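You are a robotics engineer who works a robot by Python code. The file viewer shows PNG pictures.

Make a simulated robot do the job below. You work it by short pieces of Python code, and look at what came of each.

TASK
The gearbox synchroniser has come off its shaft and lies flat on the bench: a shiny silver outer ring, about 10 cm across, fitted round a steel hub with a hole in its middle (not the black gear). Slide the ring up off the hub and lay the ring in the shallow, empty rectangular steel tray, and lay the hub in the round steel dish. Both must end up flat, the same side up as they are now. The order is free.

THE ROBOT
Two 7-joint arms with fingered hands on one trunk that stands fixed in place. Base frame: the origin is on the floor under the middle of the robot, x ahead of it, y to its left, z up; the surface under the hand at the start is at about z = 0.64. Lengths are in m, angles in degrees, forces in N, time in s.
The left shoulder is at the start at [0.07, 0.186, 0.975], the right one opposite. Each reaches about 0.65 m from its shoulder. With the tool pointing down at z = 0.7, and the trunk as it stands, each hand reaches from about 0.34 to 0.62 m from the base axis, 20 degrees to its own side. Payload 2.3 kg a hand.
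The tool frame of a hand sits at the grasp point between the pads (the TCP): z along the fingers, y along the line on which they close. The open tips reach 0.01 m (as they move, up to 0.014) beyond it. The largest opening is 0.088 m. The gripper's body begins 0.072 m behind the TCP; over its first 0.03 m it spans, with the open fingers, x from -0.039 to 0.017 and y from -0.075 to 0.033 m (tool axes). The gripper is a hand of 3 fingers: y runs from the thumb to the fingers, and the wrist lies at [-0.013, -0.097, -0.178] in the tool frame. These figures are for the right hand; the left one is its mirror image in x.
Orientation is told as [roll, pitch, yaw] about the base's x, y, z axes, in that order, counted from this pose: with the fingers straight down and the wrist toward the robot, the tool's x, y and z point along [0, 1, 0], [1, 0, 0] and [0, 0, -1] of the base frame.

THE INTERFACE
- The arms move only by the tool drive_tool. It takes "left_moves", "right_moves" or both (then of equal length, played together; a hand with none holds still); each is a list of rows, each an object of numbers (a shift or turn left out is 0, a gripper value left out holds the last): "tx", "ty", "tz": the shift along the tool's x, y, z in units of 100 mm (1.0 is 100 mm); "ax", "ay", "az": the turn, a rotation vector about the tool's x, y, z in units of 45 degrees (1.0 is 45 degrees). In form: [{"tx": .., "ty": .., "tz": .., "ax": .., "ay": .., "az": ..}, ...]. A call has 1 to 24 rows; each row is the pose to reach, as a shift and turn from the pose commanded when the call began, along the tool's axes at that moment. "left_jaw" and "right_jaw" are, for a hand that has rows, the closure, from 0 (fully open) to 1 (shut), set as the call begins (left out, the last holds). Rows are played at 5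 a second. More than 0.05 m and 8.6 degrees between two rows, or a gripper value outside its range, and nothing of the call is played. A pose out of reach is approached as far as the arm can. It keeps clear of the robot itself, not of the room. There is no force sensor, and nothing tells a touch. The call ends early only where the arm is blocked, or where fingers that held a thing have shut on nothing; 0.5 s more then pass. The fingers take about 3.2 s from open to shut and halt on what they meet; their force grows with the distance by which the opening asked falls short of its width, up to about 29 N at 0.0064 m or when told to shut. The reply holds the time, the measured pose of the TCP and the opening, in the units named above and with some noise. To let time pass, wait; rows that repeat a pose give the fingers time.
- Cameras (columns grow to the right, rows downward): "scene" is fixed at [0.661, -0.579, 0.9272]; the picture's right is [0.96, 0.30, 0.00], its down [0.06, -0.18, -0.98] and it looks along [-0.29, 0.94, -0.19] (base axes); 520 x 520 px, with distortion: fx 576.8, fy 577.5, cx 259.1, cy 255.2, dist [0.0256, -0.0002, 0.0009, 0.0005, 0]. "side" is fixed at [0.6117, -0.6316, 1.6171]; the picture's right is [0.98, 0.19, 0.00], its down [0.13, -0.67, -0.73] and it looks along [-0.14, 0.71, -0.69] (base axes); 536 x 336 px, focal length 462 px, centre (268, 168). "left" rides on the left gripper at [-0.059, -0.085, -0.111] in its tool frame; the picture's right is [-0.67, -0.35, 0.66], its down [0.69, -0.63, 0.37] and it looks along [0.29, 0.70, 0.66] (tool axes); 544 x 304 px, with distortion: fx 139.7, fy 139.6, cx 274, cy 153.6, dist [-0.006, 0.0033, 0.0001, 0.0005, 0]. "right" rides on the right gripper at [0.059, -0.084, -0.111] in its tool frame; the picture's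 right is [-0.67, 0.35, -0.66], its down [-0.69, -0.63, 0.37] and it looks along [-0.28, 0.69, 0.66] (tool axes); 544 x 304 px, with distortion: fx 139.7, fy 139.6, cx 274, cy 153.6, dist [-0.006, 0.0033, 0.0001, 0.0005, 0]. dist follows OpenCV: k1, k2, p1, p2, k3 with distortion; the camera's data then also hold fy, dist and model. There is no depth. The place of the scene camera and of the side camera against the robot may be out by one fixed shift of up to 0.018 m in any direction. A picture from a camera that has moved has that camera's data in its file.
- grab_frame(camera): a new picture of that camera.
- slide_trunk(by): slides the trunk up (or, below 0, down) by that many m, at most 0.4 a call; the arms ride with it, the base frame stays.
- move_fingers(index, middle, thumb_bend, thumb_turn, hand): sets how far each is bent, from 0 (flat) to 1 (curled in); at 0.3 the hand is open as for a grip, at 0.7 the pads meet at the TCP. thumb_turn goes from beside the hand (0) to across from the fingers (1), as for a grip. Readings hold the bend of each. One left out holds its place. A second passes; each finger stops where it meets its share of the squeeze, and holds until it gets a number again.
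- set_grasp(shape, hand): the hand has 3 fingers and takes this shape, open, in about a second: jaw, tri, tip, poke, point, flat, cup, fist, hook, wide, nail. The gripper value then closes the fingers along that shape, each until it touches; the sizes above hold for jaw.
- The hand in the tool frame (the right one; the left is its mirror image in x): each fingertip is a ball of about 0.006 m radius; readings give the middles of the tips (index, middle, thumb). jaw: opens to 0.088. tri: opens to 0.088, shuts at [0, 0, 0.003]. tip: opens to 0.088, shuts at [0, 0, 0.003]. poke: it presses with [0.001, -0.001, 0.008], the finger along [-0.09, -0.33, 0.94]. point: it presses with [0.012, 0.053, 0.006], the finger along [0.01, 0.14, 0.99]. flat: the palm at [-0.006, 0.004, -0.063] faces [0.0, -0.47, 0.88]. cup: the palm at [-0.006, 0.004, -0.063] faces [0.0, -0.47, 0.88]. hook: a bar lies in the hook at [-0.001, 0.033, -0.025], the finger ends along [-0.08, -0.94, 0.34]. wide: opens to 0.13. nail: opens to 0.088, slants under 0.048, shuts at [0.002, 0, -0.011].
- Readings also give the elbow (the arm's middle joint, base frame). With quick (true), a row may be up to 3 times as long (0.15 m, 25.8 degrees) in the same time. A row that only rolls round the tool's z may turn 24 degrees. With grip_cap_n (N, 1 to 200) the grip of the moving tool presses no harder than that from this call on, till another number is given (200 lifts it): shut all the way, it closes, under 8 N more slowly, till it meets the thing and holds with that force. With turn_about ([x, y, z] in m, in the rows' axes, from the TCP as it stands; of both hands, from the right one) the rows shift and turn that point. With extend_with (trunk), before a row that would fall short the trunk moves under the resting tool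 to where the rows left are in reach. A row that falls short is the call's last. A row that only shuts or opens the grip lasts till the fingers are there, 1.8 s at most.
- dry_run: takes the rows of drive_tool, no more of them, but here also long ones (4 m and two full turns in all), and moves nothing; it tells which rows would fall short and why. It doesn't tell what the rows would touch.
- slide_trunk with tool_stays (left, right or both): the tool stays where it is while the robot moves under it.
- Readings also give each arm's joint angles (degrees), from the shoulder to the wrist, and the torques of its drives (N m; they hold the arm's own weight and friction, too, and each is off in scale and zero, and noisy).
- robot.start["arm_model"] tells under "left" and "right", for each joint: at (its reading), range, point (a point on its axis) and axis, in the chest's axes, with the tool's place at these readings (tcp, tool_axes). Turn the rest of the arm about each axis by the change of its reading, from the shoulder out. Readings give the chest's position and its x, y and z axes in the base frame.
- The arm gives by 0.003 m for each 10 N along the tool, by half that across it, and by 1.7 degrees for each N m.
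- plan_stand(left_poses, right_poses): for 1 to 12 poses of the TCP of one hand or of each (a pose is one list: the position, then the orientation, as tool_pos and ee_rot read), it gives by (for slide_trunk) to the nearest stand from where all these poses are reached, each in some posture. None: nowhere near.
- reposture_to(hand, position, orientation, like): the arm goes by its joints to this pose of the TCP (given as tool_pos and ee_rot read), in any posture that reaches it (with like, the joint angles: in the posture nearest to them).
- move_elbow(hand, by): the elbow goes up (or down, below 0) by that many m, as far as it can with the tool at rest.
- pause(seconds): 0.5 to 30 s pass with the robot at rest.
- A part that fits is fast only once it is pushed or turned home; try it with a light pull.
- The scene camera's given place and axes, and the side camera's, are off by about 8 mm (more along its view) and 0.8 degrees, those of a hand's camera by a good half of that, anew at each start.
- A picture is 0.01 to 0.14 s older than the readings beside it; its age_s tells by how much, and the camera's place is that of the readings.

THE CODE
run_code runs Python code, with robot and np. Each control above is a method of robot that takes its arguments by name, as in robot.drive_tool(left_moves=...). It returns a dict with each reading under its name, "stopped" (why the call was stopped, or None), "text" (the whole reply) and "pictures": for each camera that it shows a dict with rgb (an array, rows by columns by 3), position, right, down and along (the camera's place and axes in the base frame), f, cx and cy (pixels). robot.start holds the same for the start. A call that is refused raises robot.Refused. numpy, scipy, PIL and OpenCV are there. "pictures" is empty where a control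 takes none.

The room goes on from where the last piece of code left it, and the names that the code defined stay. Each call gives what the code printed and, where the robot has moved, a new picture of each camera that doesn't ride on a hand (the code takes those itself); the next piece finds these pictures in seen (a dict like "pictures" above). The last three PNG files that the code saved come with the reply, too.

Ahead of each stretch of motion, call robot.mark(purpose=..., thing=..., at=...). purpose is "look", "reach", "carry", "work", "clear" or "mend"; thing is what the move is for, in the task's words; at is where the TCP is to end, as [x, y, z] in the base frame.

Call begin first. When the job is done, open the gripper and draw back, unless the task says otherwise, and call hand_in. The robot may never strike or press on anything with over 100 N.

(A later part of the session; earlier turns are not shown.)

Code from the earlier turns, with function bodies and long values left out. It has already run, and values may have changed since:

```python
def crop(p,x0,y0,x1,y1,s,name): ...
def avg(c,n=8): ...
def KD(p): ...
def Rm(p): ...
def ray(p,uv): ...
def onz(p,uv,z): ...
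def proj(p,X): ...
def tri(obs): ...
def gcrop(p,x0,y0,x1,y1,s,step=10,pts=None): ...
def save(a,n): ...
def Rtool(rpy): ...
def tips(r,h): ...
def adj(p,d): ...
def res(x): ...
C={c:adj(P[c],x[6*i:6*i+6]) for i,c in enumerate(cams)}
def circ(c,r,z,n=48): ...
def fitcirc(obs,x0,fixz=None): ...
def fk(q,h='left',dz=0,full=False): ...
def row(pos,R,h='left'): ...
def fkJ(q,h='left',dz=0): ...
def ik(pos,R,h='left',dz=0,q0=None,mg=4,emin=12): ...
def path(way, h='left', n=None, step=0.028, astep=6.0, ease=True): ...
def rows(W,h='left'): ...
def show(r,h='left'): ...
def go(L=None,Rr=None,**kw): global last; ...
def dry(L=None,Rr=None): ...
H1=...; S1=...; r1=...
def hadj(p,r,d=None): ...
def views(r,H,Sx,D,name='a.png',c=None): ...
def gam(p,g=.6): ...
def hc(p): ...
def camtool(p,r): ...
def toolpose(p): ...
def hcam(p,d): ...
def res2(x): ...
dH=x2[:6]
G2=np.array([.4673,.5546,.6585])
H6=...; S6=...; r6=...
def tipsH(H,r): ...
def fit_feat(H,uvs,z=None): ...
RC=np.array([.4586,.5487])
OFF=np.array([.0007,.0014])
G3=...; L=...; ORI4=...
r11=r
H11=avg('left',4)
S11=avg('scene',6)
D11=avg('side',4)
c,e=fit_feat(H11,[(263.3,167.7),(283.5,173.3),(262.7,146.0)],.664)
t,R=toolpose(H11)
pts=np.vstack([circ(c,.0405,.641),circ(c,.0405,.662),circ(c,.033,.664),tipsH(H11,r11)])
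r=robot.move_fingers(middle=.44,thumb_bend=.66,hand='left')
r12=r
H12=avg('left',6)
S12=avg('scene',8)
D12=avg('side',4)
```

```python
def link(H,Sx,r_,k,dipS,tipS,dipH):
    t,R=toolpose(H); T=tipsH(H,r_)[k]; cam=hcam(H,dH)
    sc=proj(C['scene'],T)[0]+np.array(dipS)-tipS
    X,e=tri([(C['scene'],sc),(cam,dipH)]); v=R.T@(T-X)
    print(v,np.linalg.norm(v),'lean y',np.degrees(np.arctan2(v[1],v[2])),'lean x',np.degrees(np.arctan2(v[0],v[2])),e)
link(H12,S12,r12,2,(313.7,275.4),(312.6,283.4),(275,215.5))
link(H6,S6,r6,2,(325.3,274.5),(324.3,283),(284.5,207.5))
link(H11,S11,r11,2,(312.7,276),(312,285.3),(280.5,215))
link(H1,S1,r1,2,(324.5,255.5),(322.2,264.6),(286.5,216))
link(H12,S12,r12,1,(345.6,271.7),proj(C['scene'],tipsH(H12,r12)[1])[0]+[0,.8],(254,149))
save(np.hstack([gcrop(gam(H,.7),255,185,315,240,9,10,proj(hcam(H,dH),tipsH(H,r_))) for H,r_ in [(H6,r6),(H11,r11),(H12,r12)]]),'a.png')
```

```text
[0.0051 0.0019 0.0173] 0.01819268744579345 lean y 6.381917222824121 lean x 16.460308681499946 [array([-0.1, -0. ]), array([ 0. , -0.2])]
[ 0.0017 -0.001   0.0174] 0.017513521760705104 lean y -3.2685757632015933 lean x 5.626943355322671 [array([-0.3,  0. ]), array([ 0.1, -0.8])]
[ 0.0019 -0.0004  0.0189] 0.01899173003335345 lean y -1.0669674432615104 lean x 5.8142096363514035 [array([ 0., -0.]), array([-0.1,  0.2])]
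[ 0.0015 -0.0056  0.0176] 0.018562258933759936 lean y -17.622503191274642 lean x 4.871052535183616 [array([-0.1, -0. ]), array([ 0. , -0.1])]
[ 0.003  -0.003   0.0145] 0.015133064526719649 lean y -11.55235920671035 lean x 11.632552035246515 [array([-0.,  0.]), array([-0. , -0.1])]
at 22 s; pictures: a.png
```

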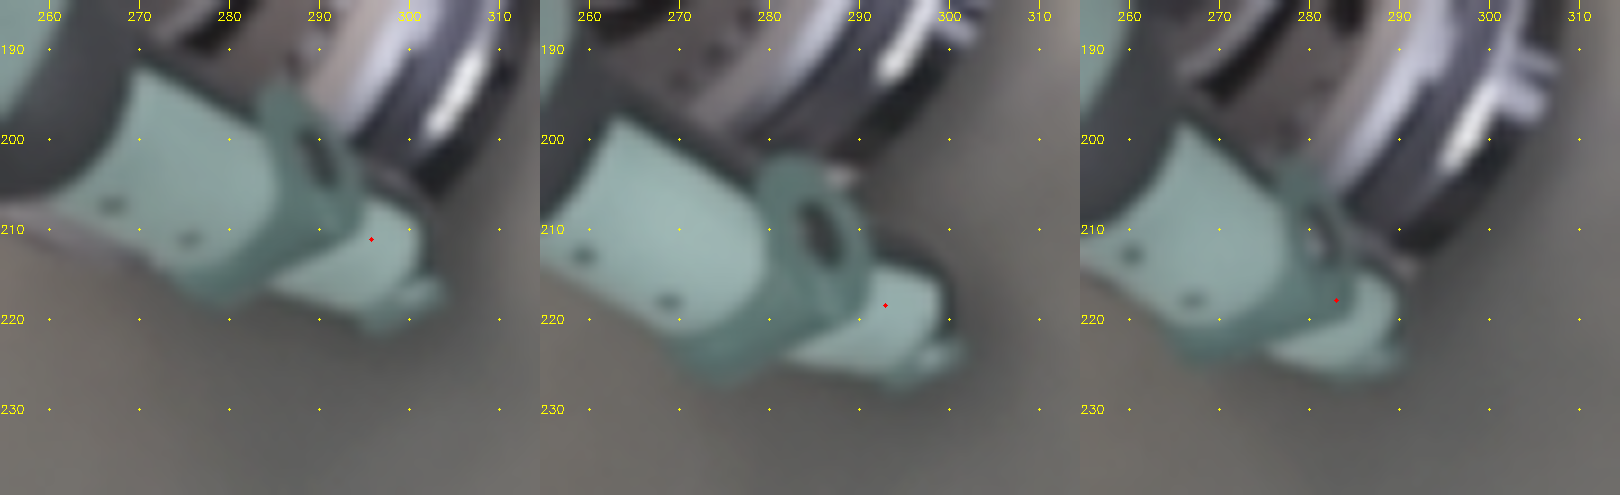

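```python
robot.mark(purpose='work',thing='slide the ring up off the hub',at=[G3[0],G3[1],.70])
log=[]
def stage(ds):
    r=go(np.array([[G3[0],G3[1],G3[2]+d,*ORI4] for d in ds])); print(r['left_fingertips'])
    log.append((r,avg('left',2),avg('scene',4))); return r
def strip(items,name,box=(303,240,363,298)):
    a=np.hstack([gcrop(gam(s),*box,9,10) for r,h,s in items]); b=np.hstack([gcrop(gam(h,.7),235,125,325,235,6,10) for r,h,s in items])
    save(np.vstack([a,b]),name)
r=stage((.003,.006,.009,.012))
strip([(r12,H12,S12)]+log,'a.png')
```

```text
stopped: None t 23.4
  tool_pos [0.4559, 0.5328, 0.6714]
  ee_rot [-0.8, -0.4, 55.9]
  gripper_width 0.0964
  bend [0.1, 0.31, 0.36, 1.0]
  joint angles [97.1, 16.3, -76.6, 53.1, -93.7, 45.5, 163.5]
  joint torques [5.67, -0.62, -4.29, -0.91, 0.15, -0.43, 0.02]
  tips [[0.5022, 0.5866, 0.6818], [0.4749, 0.5788, 0.666], [0.4249, 0.5079, 0.6692]] chest [0.0052, 0.0032, 0.8543]
[[-0.0083, 0.0706, -0.0098], [0.0101, 0.0487, 0.0056], [0.0118, -0.038, 0.0018]]
at 23 s; pictures: scene, side, a.png
```

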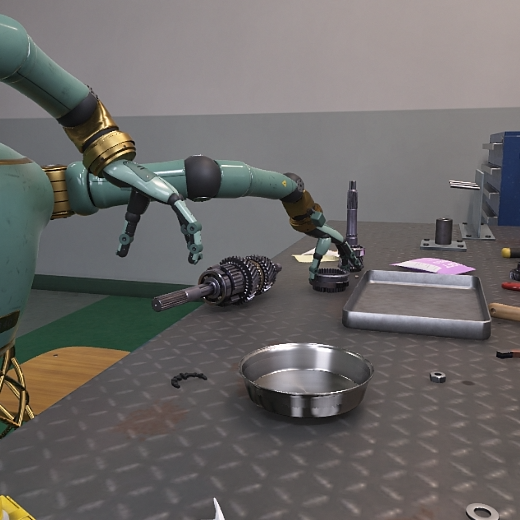

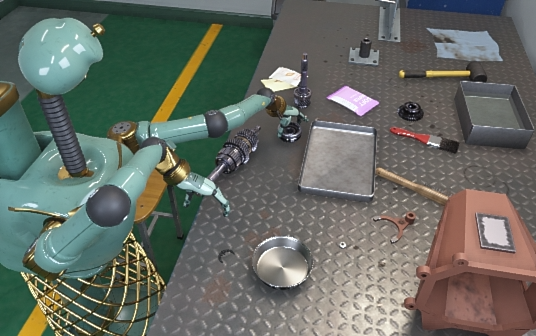

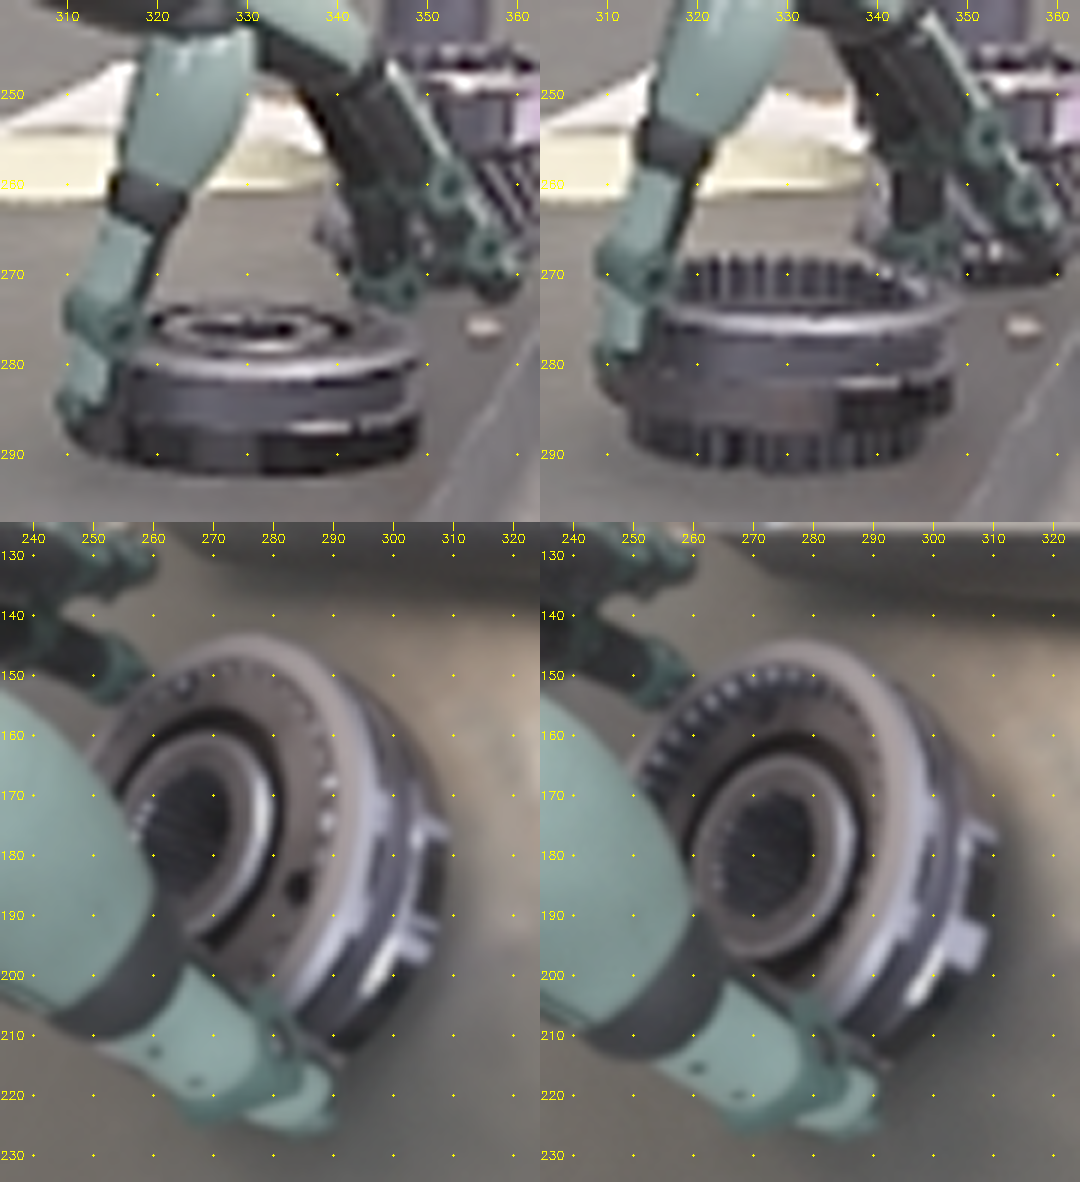

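```python
r=stage((.0145,.017))
strip([(r12,H12,S12)]+log,'a.png')
```

```text
stopped: None t 24.0
  tool_pos [0.4565, 0.5334, 0.6749]
  ee_rot [-1.0, -0.3, 55.9]
  gripper_width 0.0963
  bend [0.1, 0.31, 0.36, 1.0]
  joint angles [97.6, 16.3, -77.0, 53.0, -94.0, 46.0, 163.8]
  joint torques [5.24, -0.6, -4.06, -0.94, 0.2, -0.49, 0.02]
  tips [[0.5028, 0.5873, 0.6852], [0.4755, 0.5794, 0.6694], [0.4255, 0.5085, 0.6727]] chest [0.0051, 0.003, 0.8543]
[[-0.0083, 0.0706, -0.0098], [0.0101, 0.0487, 0.0056], [0.0118, -0.038, 0.0018]]
at 24 s; pictures: scene, side, a.png
```

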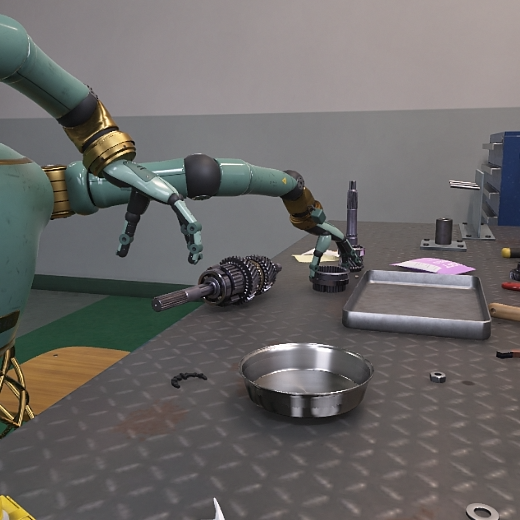

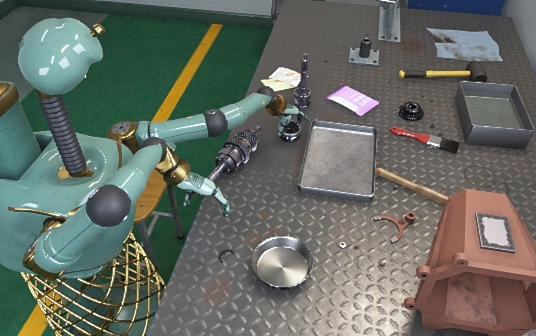

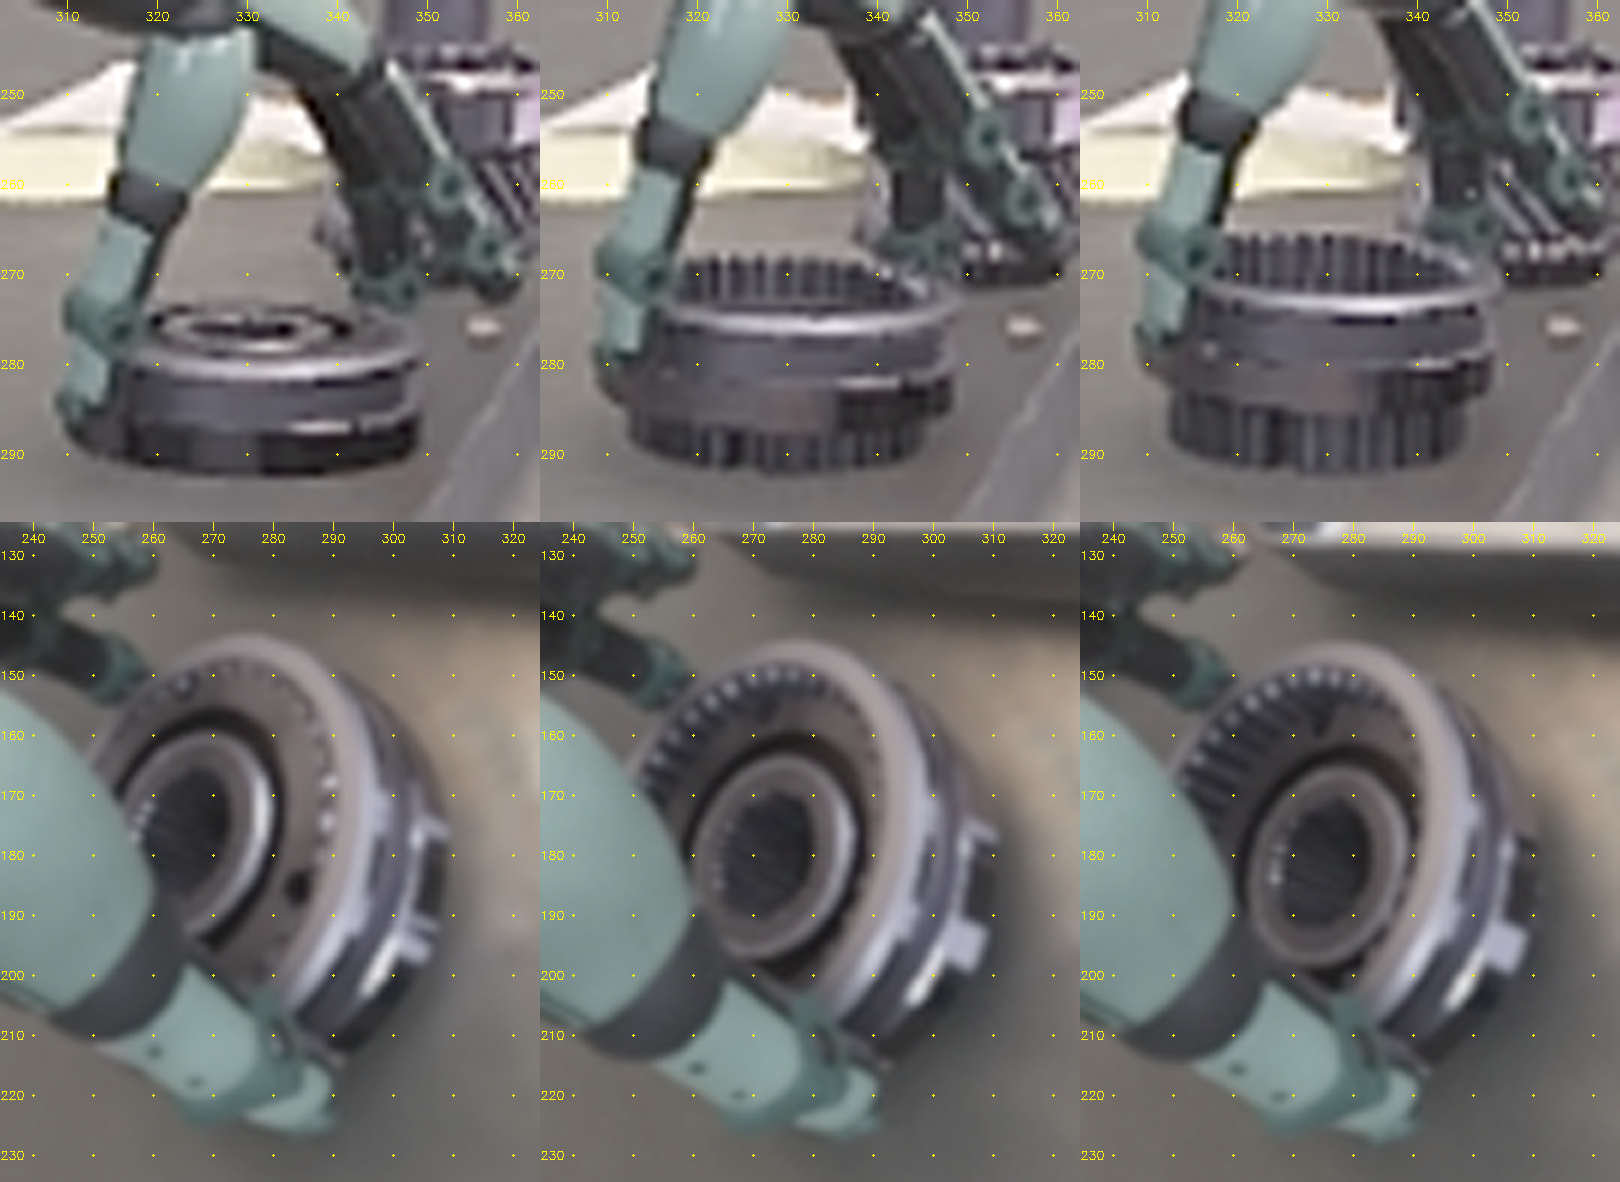

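```python
r=stage((.0195,.022))
strip(log[-3:],'a.png')
```

```text
stopped: None t 24.7
  tool_pos [0.4555, 0.5333, 0.6799]
  ee_rot [-0.9, -0.3, 55.9]
  gripper_width 0.0963
  bend [0.1, 0.31, 0.36, 1.0]
  joint angles [98.1, 16.3, -77.6, 52.8, -94.5, 46.6, 164.2]
  joint torques [5.42, -0.54, -4.11, -0.91, 0.22, -0.48, 0.01]
  tips [[0.5018, 0.5872, 0.6902], [0.4745, 0.5793, 0.6744], [0.4245, 0.5084, 0.6777]] chest [0.0051, 0.003, 0.8543]
[[-0.0083, 0.0706, -0.0098], [0.0101, 0.0487, 0.0056], [0.0118, -0.038, 0.0018]]
at 25 s; pictures: scene, side, a.png
```

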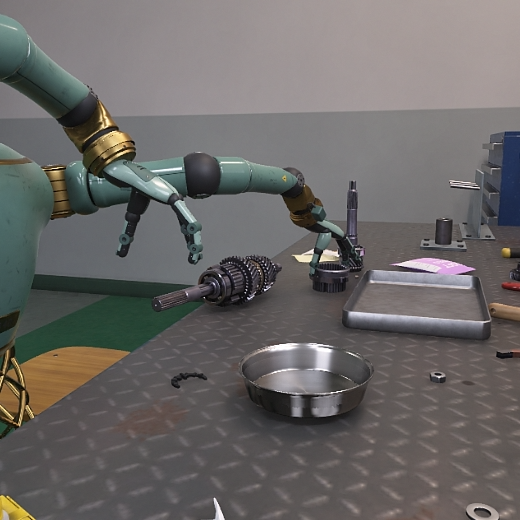

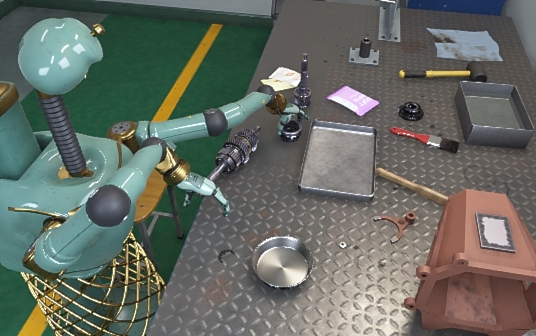

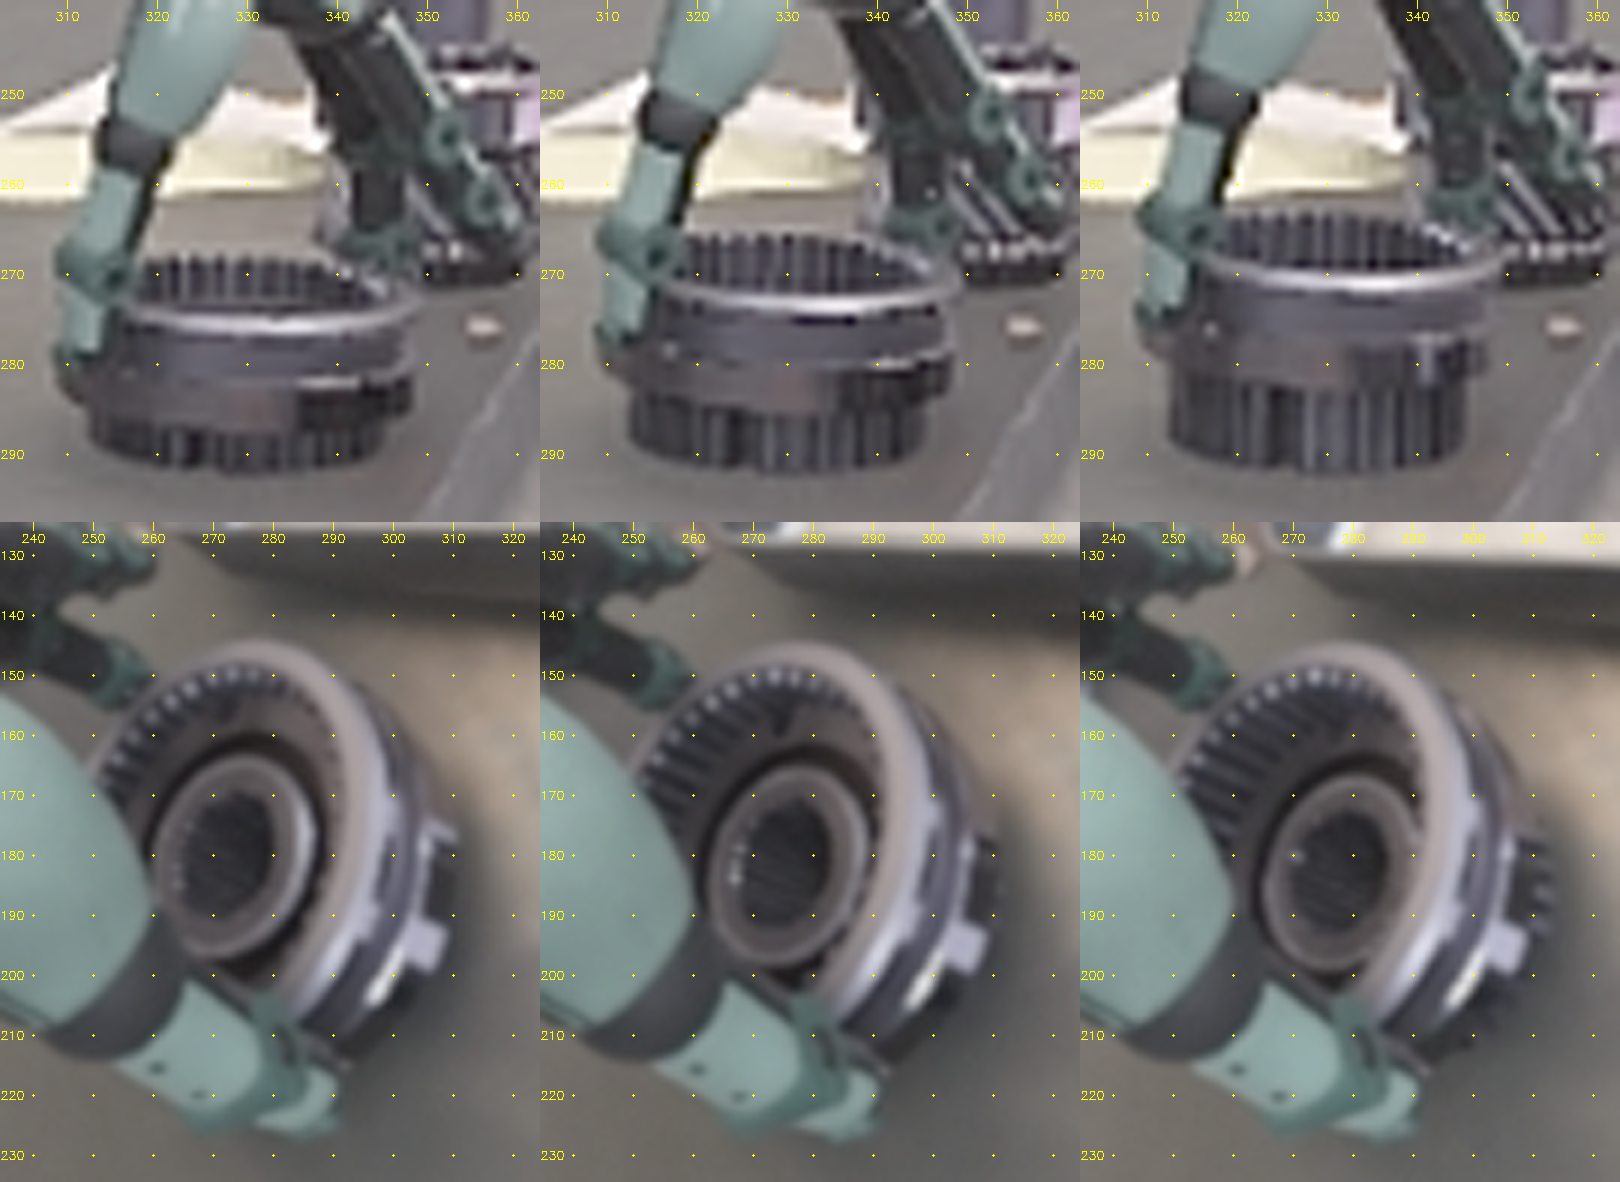

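```python
r=stage((.0245,.027,.030,.033))
strip(log[-3:],'a.png')
```

```text
stopped: None t 25.8
  tool_pos [0.4565, 0.5323, 0.6917]
  ee_rot [-0.9, -0.3, 55.9]
  gripper_width 0.0963
  bend [0.1, 0.31, 0.36, 1.0]
  joint angles [99.6, 16.1, -78.7, 52.8, -95.4, 48.0, 164.6]
  joint torques [5.33, -0.76, -4.08, -0.99, 0.2, -0.48, 0.01]
  tips [[0.5028, 0.5862, 0.702], [0.4755, 0.5783, 0.6862], [0.4255, 0.5074, 0.6895]] chest [0.0051, 0.0031, 0.8543]
[[-0.0083, 0.0706, -0.0098], [0.0101, 0.0487, 0.0056], [0.0118, -0.038, 0.0018]]
at 26 s; pictures: scene, side, a.png
```

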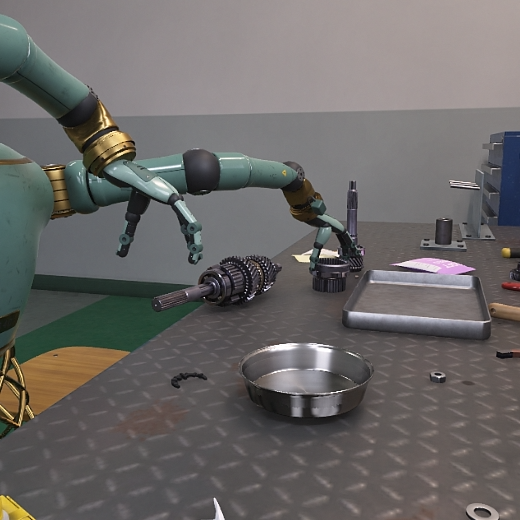

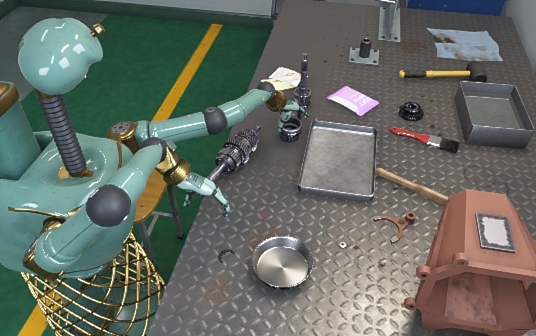

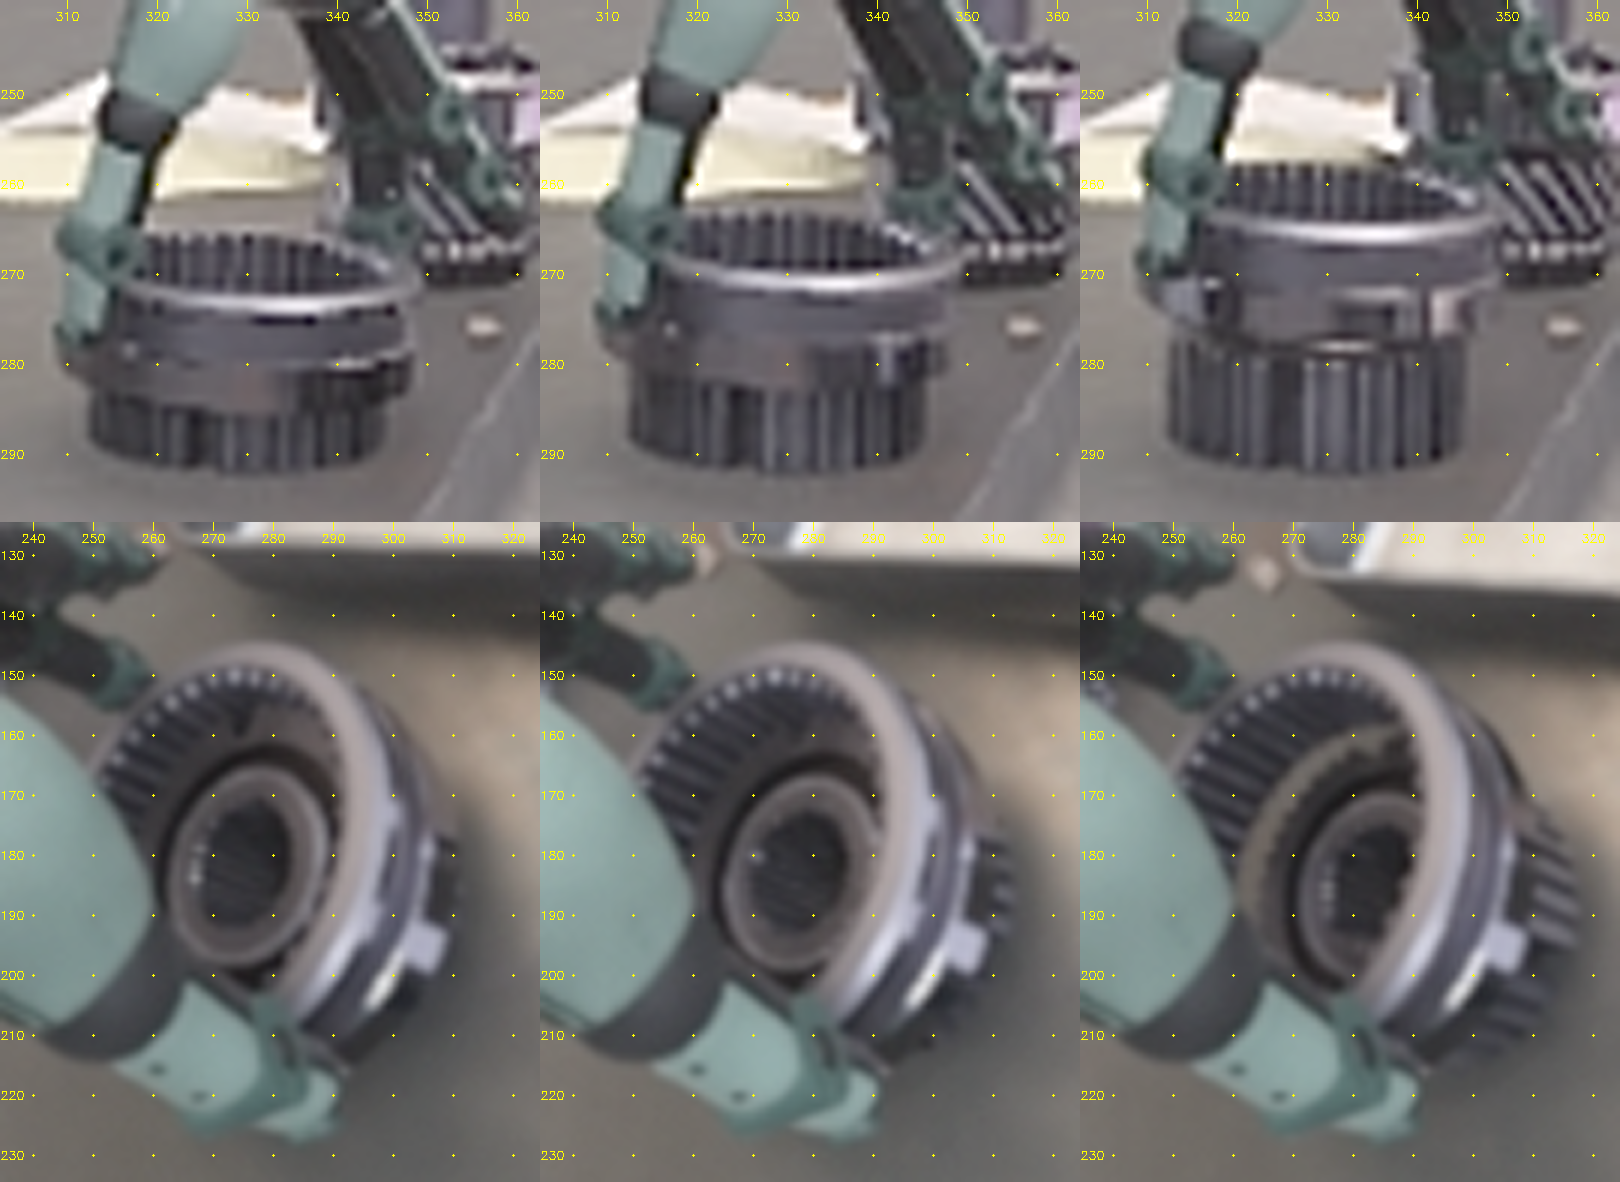

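```python
PL=np.array([.581,.352,.663]); ORI5=[-1,-.5,22]
Lc=path([[.459,.527,.702,-1,-.5,55],[.52,.445,.705,-1,-.5,38],[.574,.364,.702,-1,-.5,24],[.581,.352,.684,*ORI5],[*PL,*ORI5]],n=24,step=.02)
# slow start and end
def path2(way,n,h='left'):
    Wd=path(way,h,n=400,ease=False); u=np.arange(1,n+1)/n; u=.15*u+.85*(3*u**2-2*u**3)
    return Wd[np.clip(np.round(u*400).astype(int)-1,0,399)]
Lc=path2([[.459,.527,.702,-1,-.5,55],[.52,.445,.705,-1,-.5,38],[.574,.364,.702,-1,-.5,24],[.581,.352,.684,*ORI5],[*PL,*ORI5]],24)
print(Lc)
if dry(Lc):
    robot.mark(purpose='carry',thing='ring to the shallow steel tray',at=[.581,.352,.661])
    r=go(Lc); r13=r; print(r['left_fingertips'])
    H13=avg('left',4); S13=avg('scene',6); D13=avg('side',4)
    views(r13,H13,S13,D13)
```

```text
[[ 0.457   0.5335  0.6935 -1.     -0.5    55.8392]
 [ 0.4578  0.5306  0.6987 -1.     -0.5    55.4915]
 [ 0.4591  0.5267  0.702  -1.     -0.5    54.9625]
 [ 0.4616  0.5212  0.7026 -1.     -0.5    54.0782]
 [ 0.4659  0.5138  0.7032 -1.     -0.5    52.7335]
 [ 0.4716  0.5055  0.7037 -1.     -0.5    51.0515]
 [ 0.4791  0.4956  0.7042 -1.     -0.5    48.9409]
 [ 0.4883  0.4844  0.7046 -1.     -0.5    46.4298]
 [ 0.4984  0.4723  0.7048 -1.     -0.5    43.7268]
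 [ 0.5088  0.4597  0.7049 -1.     -0.5    40.9718]
 [ 0.5183  0.4473  0.705  -1.     -0.5    38.4469]
 [ 0.5274  0.4344  0.705  -1.     -0.5    36.0372]
 [ 0.5368  0.4207  0.7048 -1.     -0.5    33.5993]
 [ 0.5459  0.4074  0.7045 -1.     -0.5    31.291 ]
 [ 0.5546  0.3943  0.7041 -1.     -0.5    29.0712]
 [ 0.5624  0.3824  0.7035 -1.     -0.5    27.0861]
 [ 0.569   0.3722  0.7028 -1.     -0.5    25.3666]
 [ 0.574   0.364   0.702  -1.     -0.5    23.9971]
 [ 0.5784  0.3565  0.6957 -1.     -0.5    22.7487]
 [ 0.5809  0.3521  0.6854 -1.     -0.5    22.0153]
 [ 0.581   0.352   0.6776 -1.     -0.5    22.    ]
 [ 0.581   0.352   0.6712 -1.     -0.5    22.    ]
 [ 0.581   0.352   0.6658 -1.     -0.5    22.    ]
 [ 0.581   0.352   0.663  -1.     -0.5    22.    ]]
every row is in reach
left fingertips at the last pose, as now bent (base frame): [[0.649, 0.37, 0.674], [0.621, 0.378, 0.658], [0.54, 0.347, 0.661]]
stopped: None t 31.0
  tool_pos [0.5812, 0.3501, 0.665]
  ee_rot [-0.9, -0.4, 22.0]
  gripper_width 0.0963
  bend [0.1, 0.31, 0.36, 1.0]
  joint angles [93.7, 2.5, -73.2, 35.7, -92.8, 47.4, 159.7]
  joint torques [5.43, -1.1, -2.25, -0.59, 0.22, -0.23, 0.02]
  tips [[0.6496, 0.369, 0.6754], [0.6226, 0.3776, 0.6596], [0.5416, 0.3468, 0.6627]] chest [0.005, 0.0023, 0.8553]
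[[-0.0083, 0.0706, -0.0098], [0.0101, 0.0487, 0.0056], [0.0118, -0.038, 0.0018]]
at 31 s; pictures: scene, side, a.png
```

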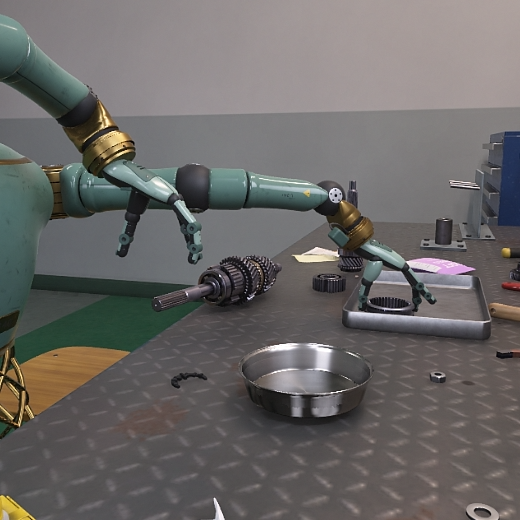

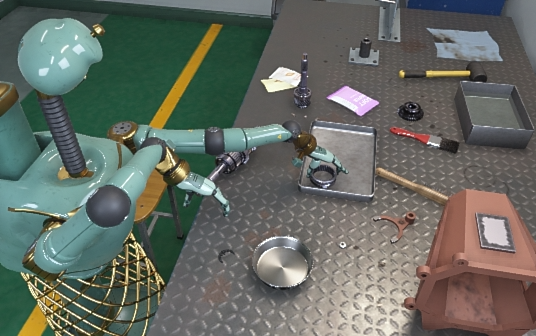

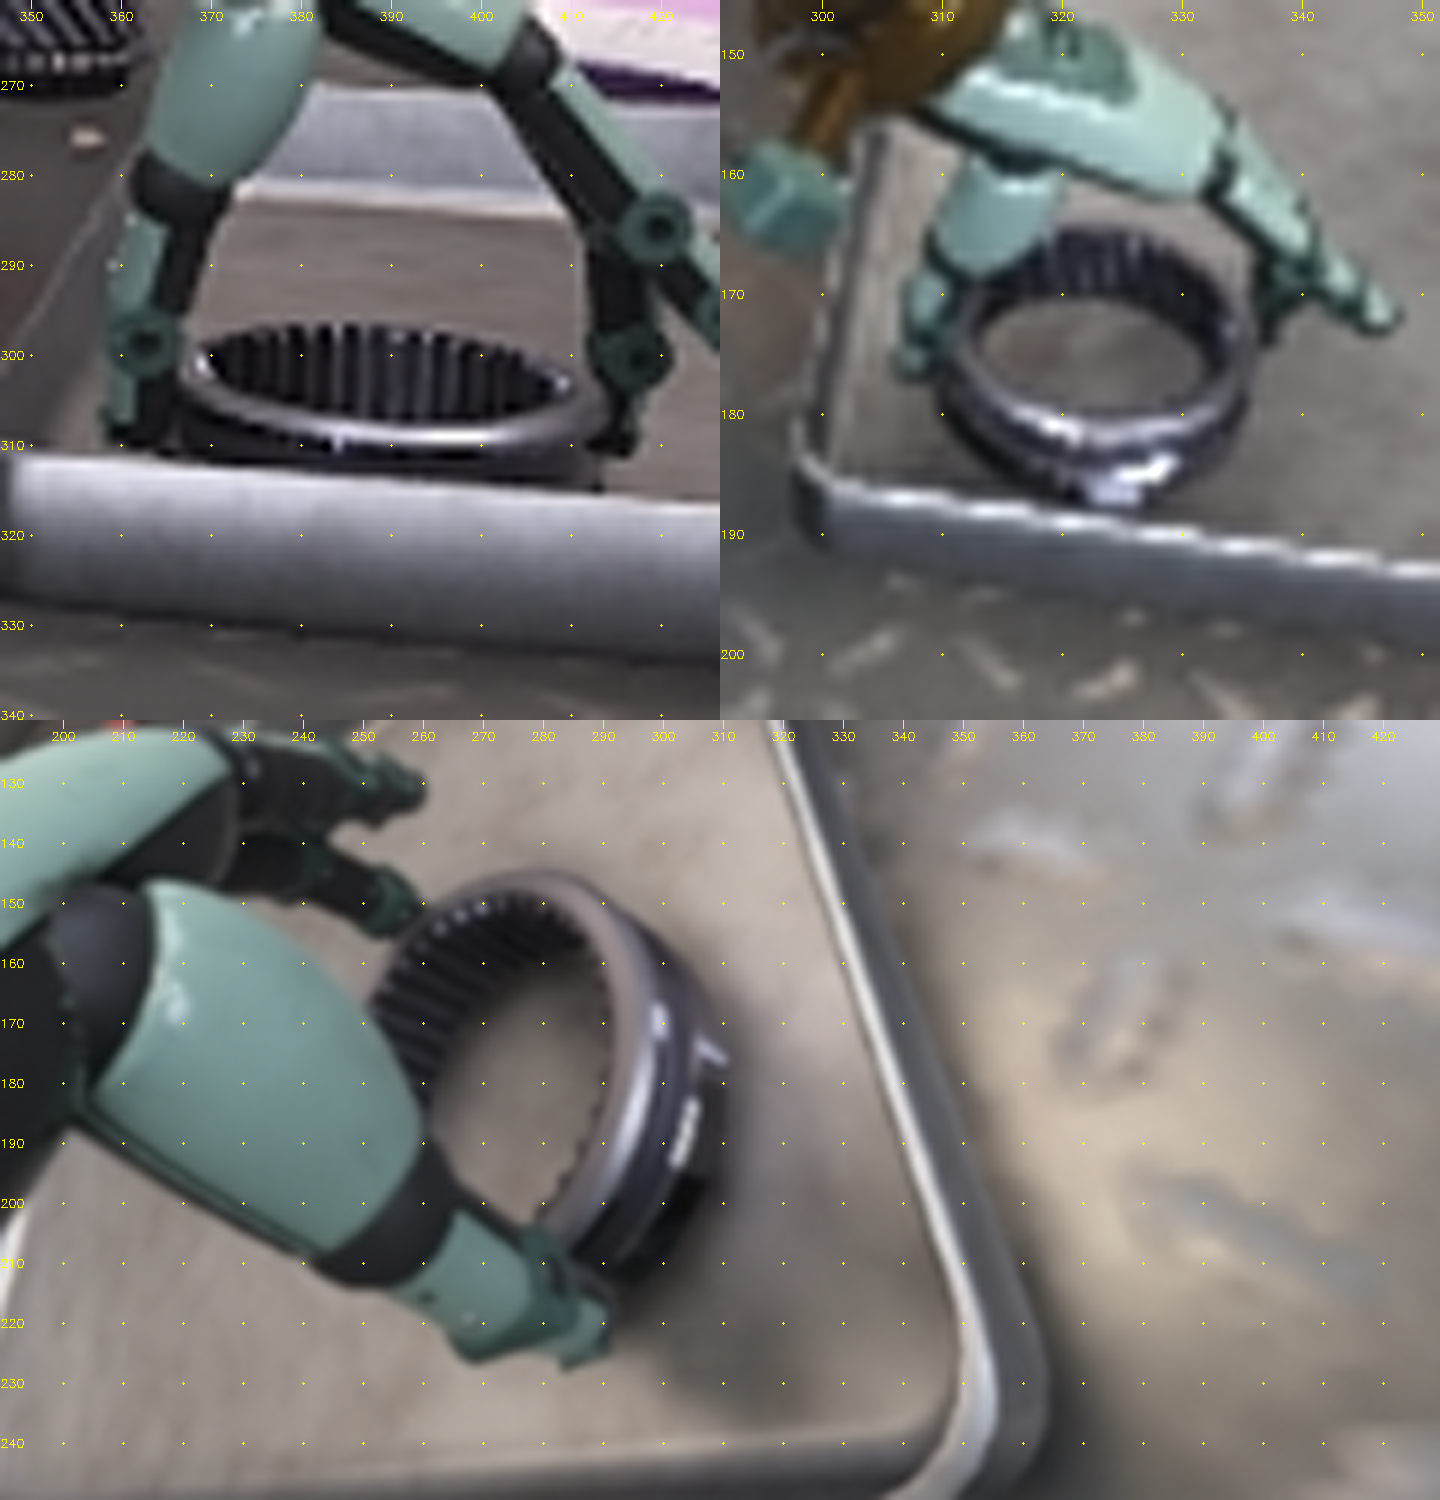

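```python
r=go(np.array([[PL[0],PL[1],.6615,*ORI5]]))
robot.mark(purpose='clear',thing='ring in the tray',at=[.579,.356,.70])
r=robot.move_fingers(index=.2,middle=.2,thumb_bend=.3,hand='left'); show(r); print(r['left_fingertips']); r14=r
H14=avg('left',4); S14=avg('scene',6); D14=avg('side',6)
views(r14,H14,S14,D14)
save(np.hstack([gcrop(gam(S14),306,266,352,297,20,5),gcrop(gam(D14),272,116,308,147,20,5)]),'b.png')
```

```text
stopped: None t 31.3
  tool_pos [0.5816, 0.3503, 0.6645]
  ee_rot [-0.9, -0.5, 22.0]
  gripper_width 0.0969
  bend [0.1, 0.31, 0.36, 1.0]
  joint angles [93.3, 3.0, -73.4, 34.5, -93.0, 47.3, 160.4]
  joint torques [4.64, 0.05, -1.84, -0.53, 0.14, -0.13, 0.0]
  tips [[0.65, 0.3692, 0.675], [0.623, 0.3778, 0.6592], [0.542, 0.347, 0.6622]] chest [0.0037, 0.0016, 0.854]
stopped: None t 33.0
  tool_pos [0.5792, 0.35, 0.6627]
  ee_rot [-0.9, -0.3, 21.9]
  gripper_width 0.095
  bend [0.2, 0.2, 0.34, 1.0]
  joint angles [93.5, 2.5, -73.0, 36.1, -92.5, 47.2, 159.2]
  joint torques [5.92, -0.83, -2.06, -0.39, 0.21, -0.33, -0.04]
  tips [[0.6371, 0.3666, 0.6655], [0.6361, 0.3826, 0.6628], [0.5306, 0.3427, 0.6623]] chest [0.0045, 0.0024, 0.8545]
[[-0.0062, 0.0599, -0.0024], [0.009, 0.0649, 0.0001], [0.0113, -0.0478, 0.0]]
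at 33 s; pictures: scene, side, a.png, b.png
```

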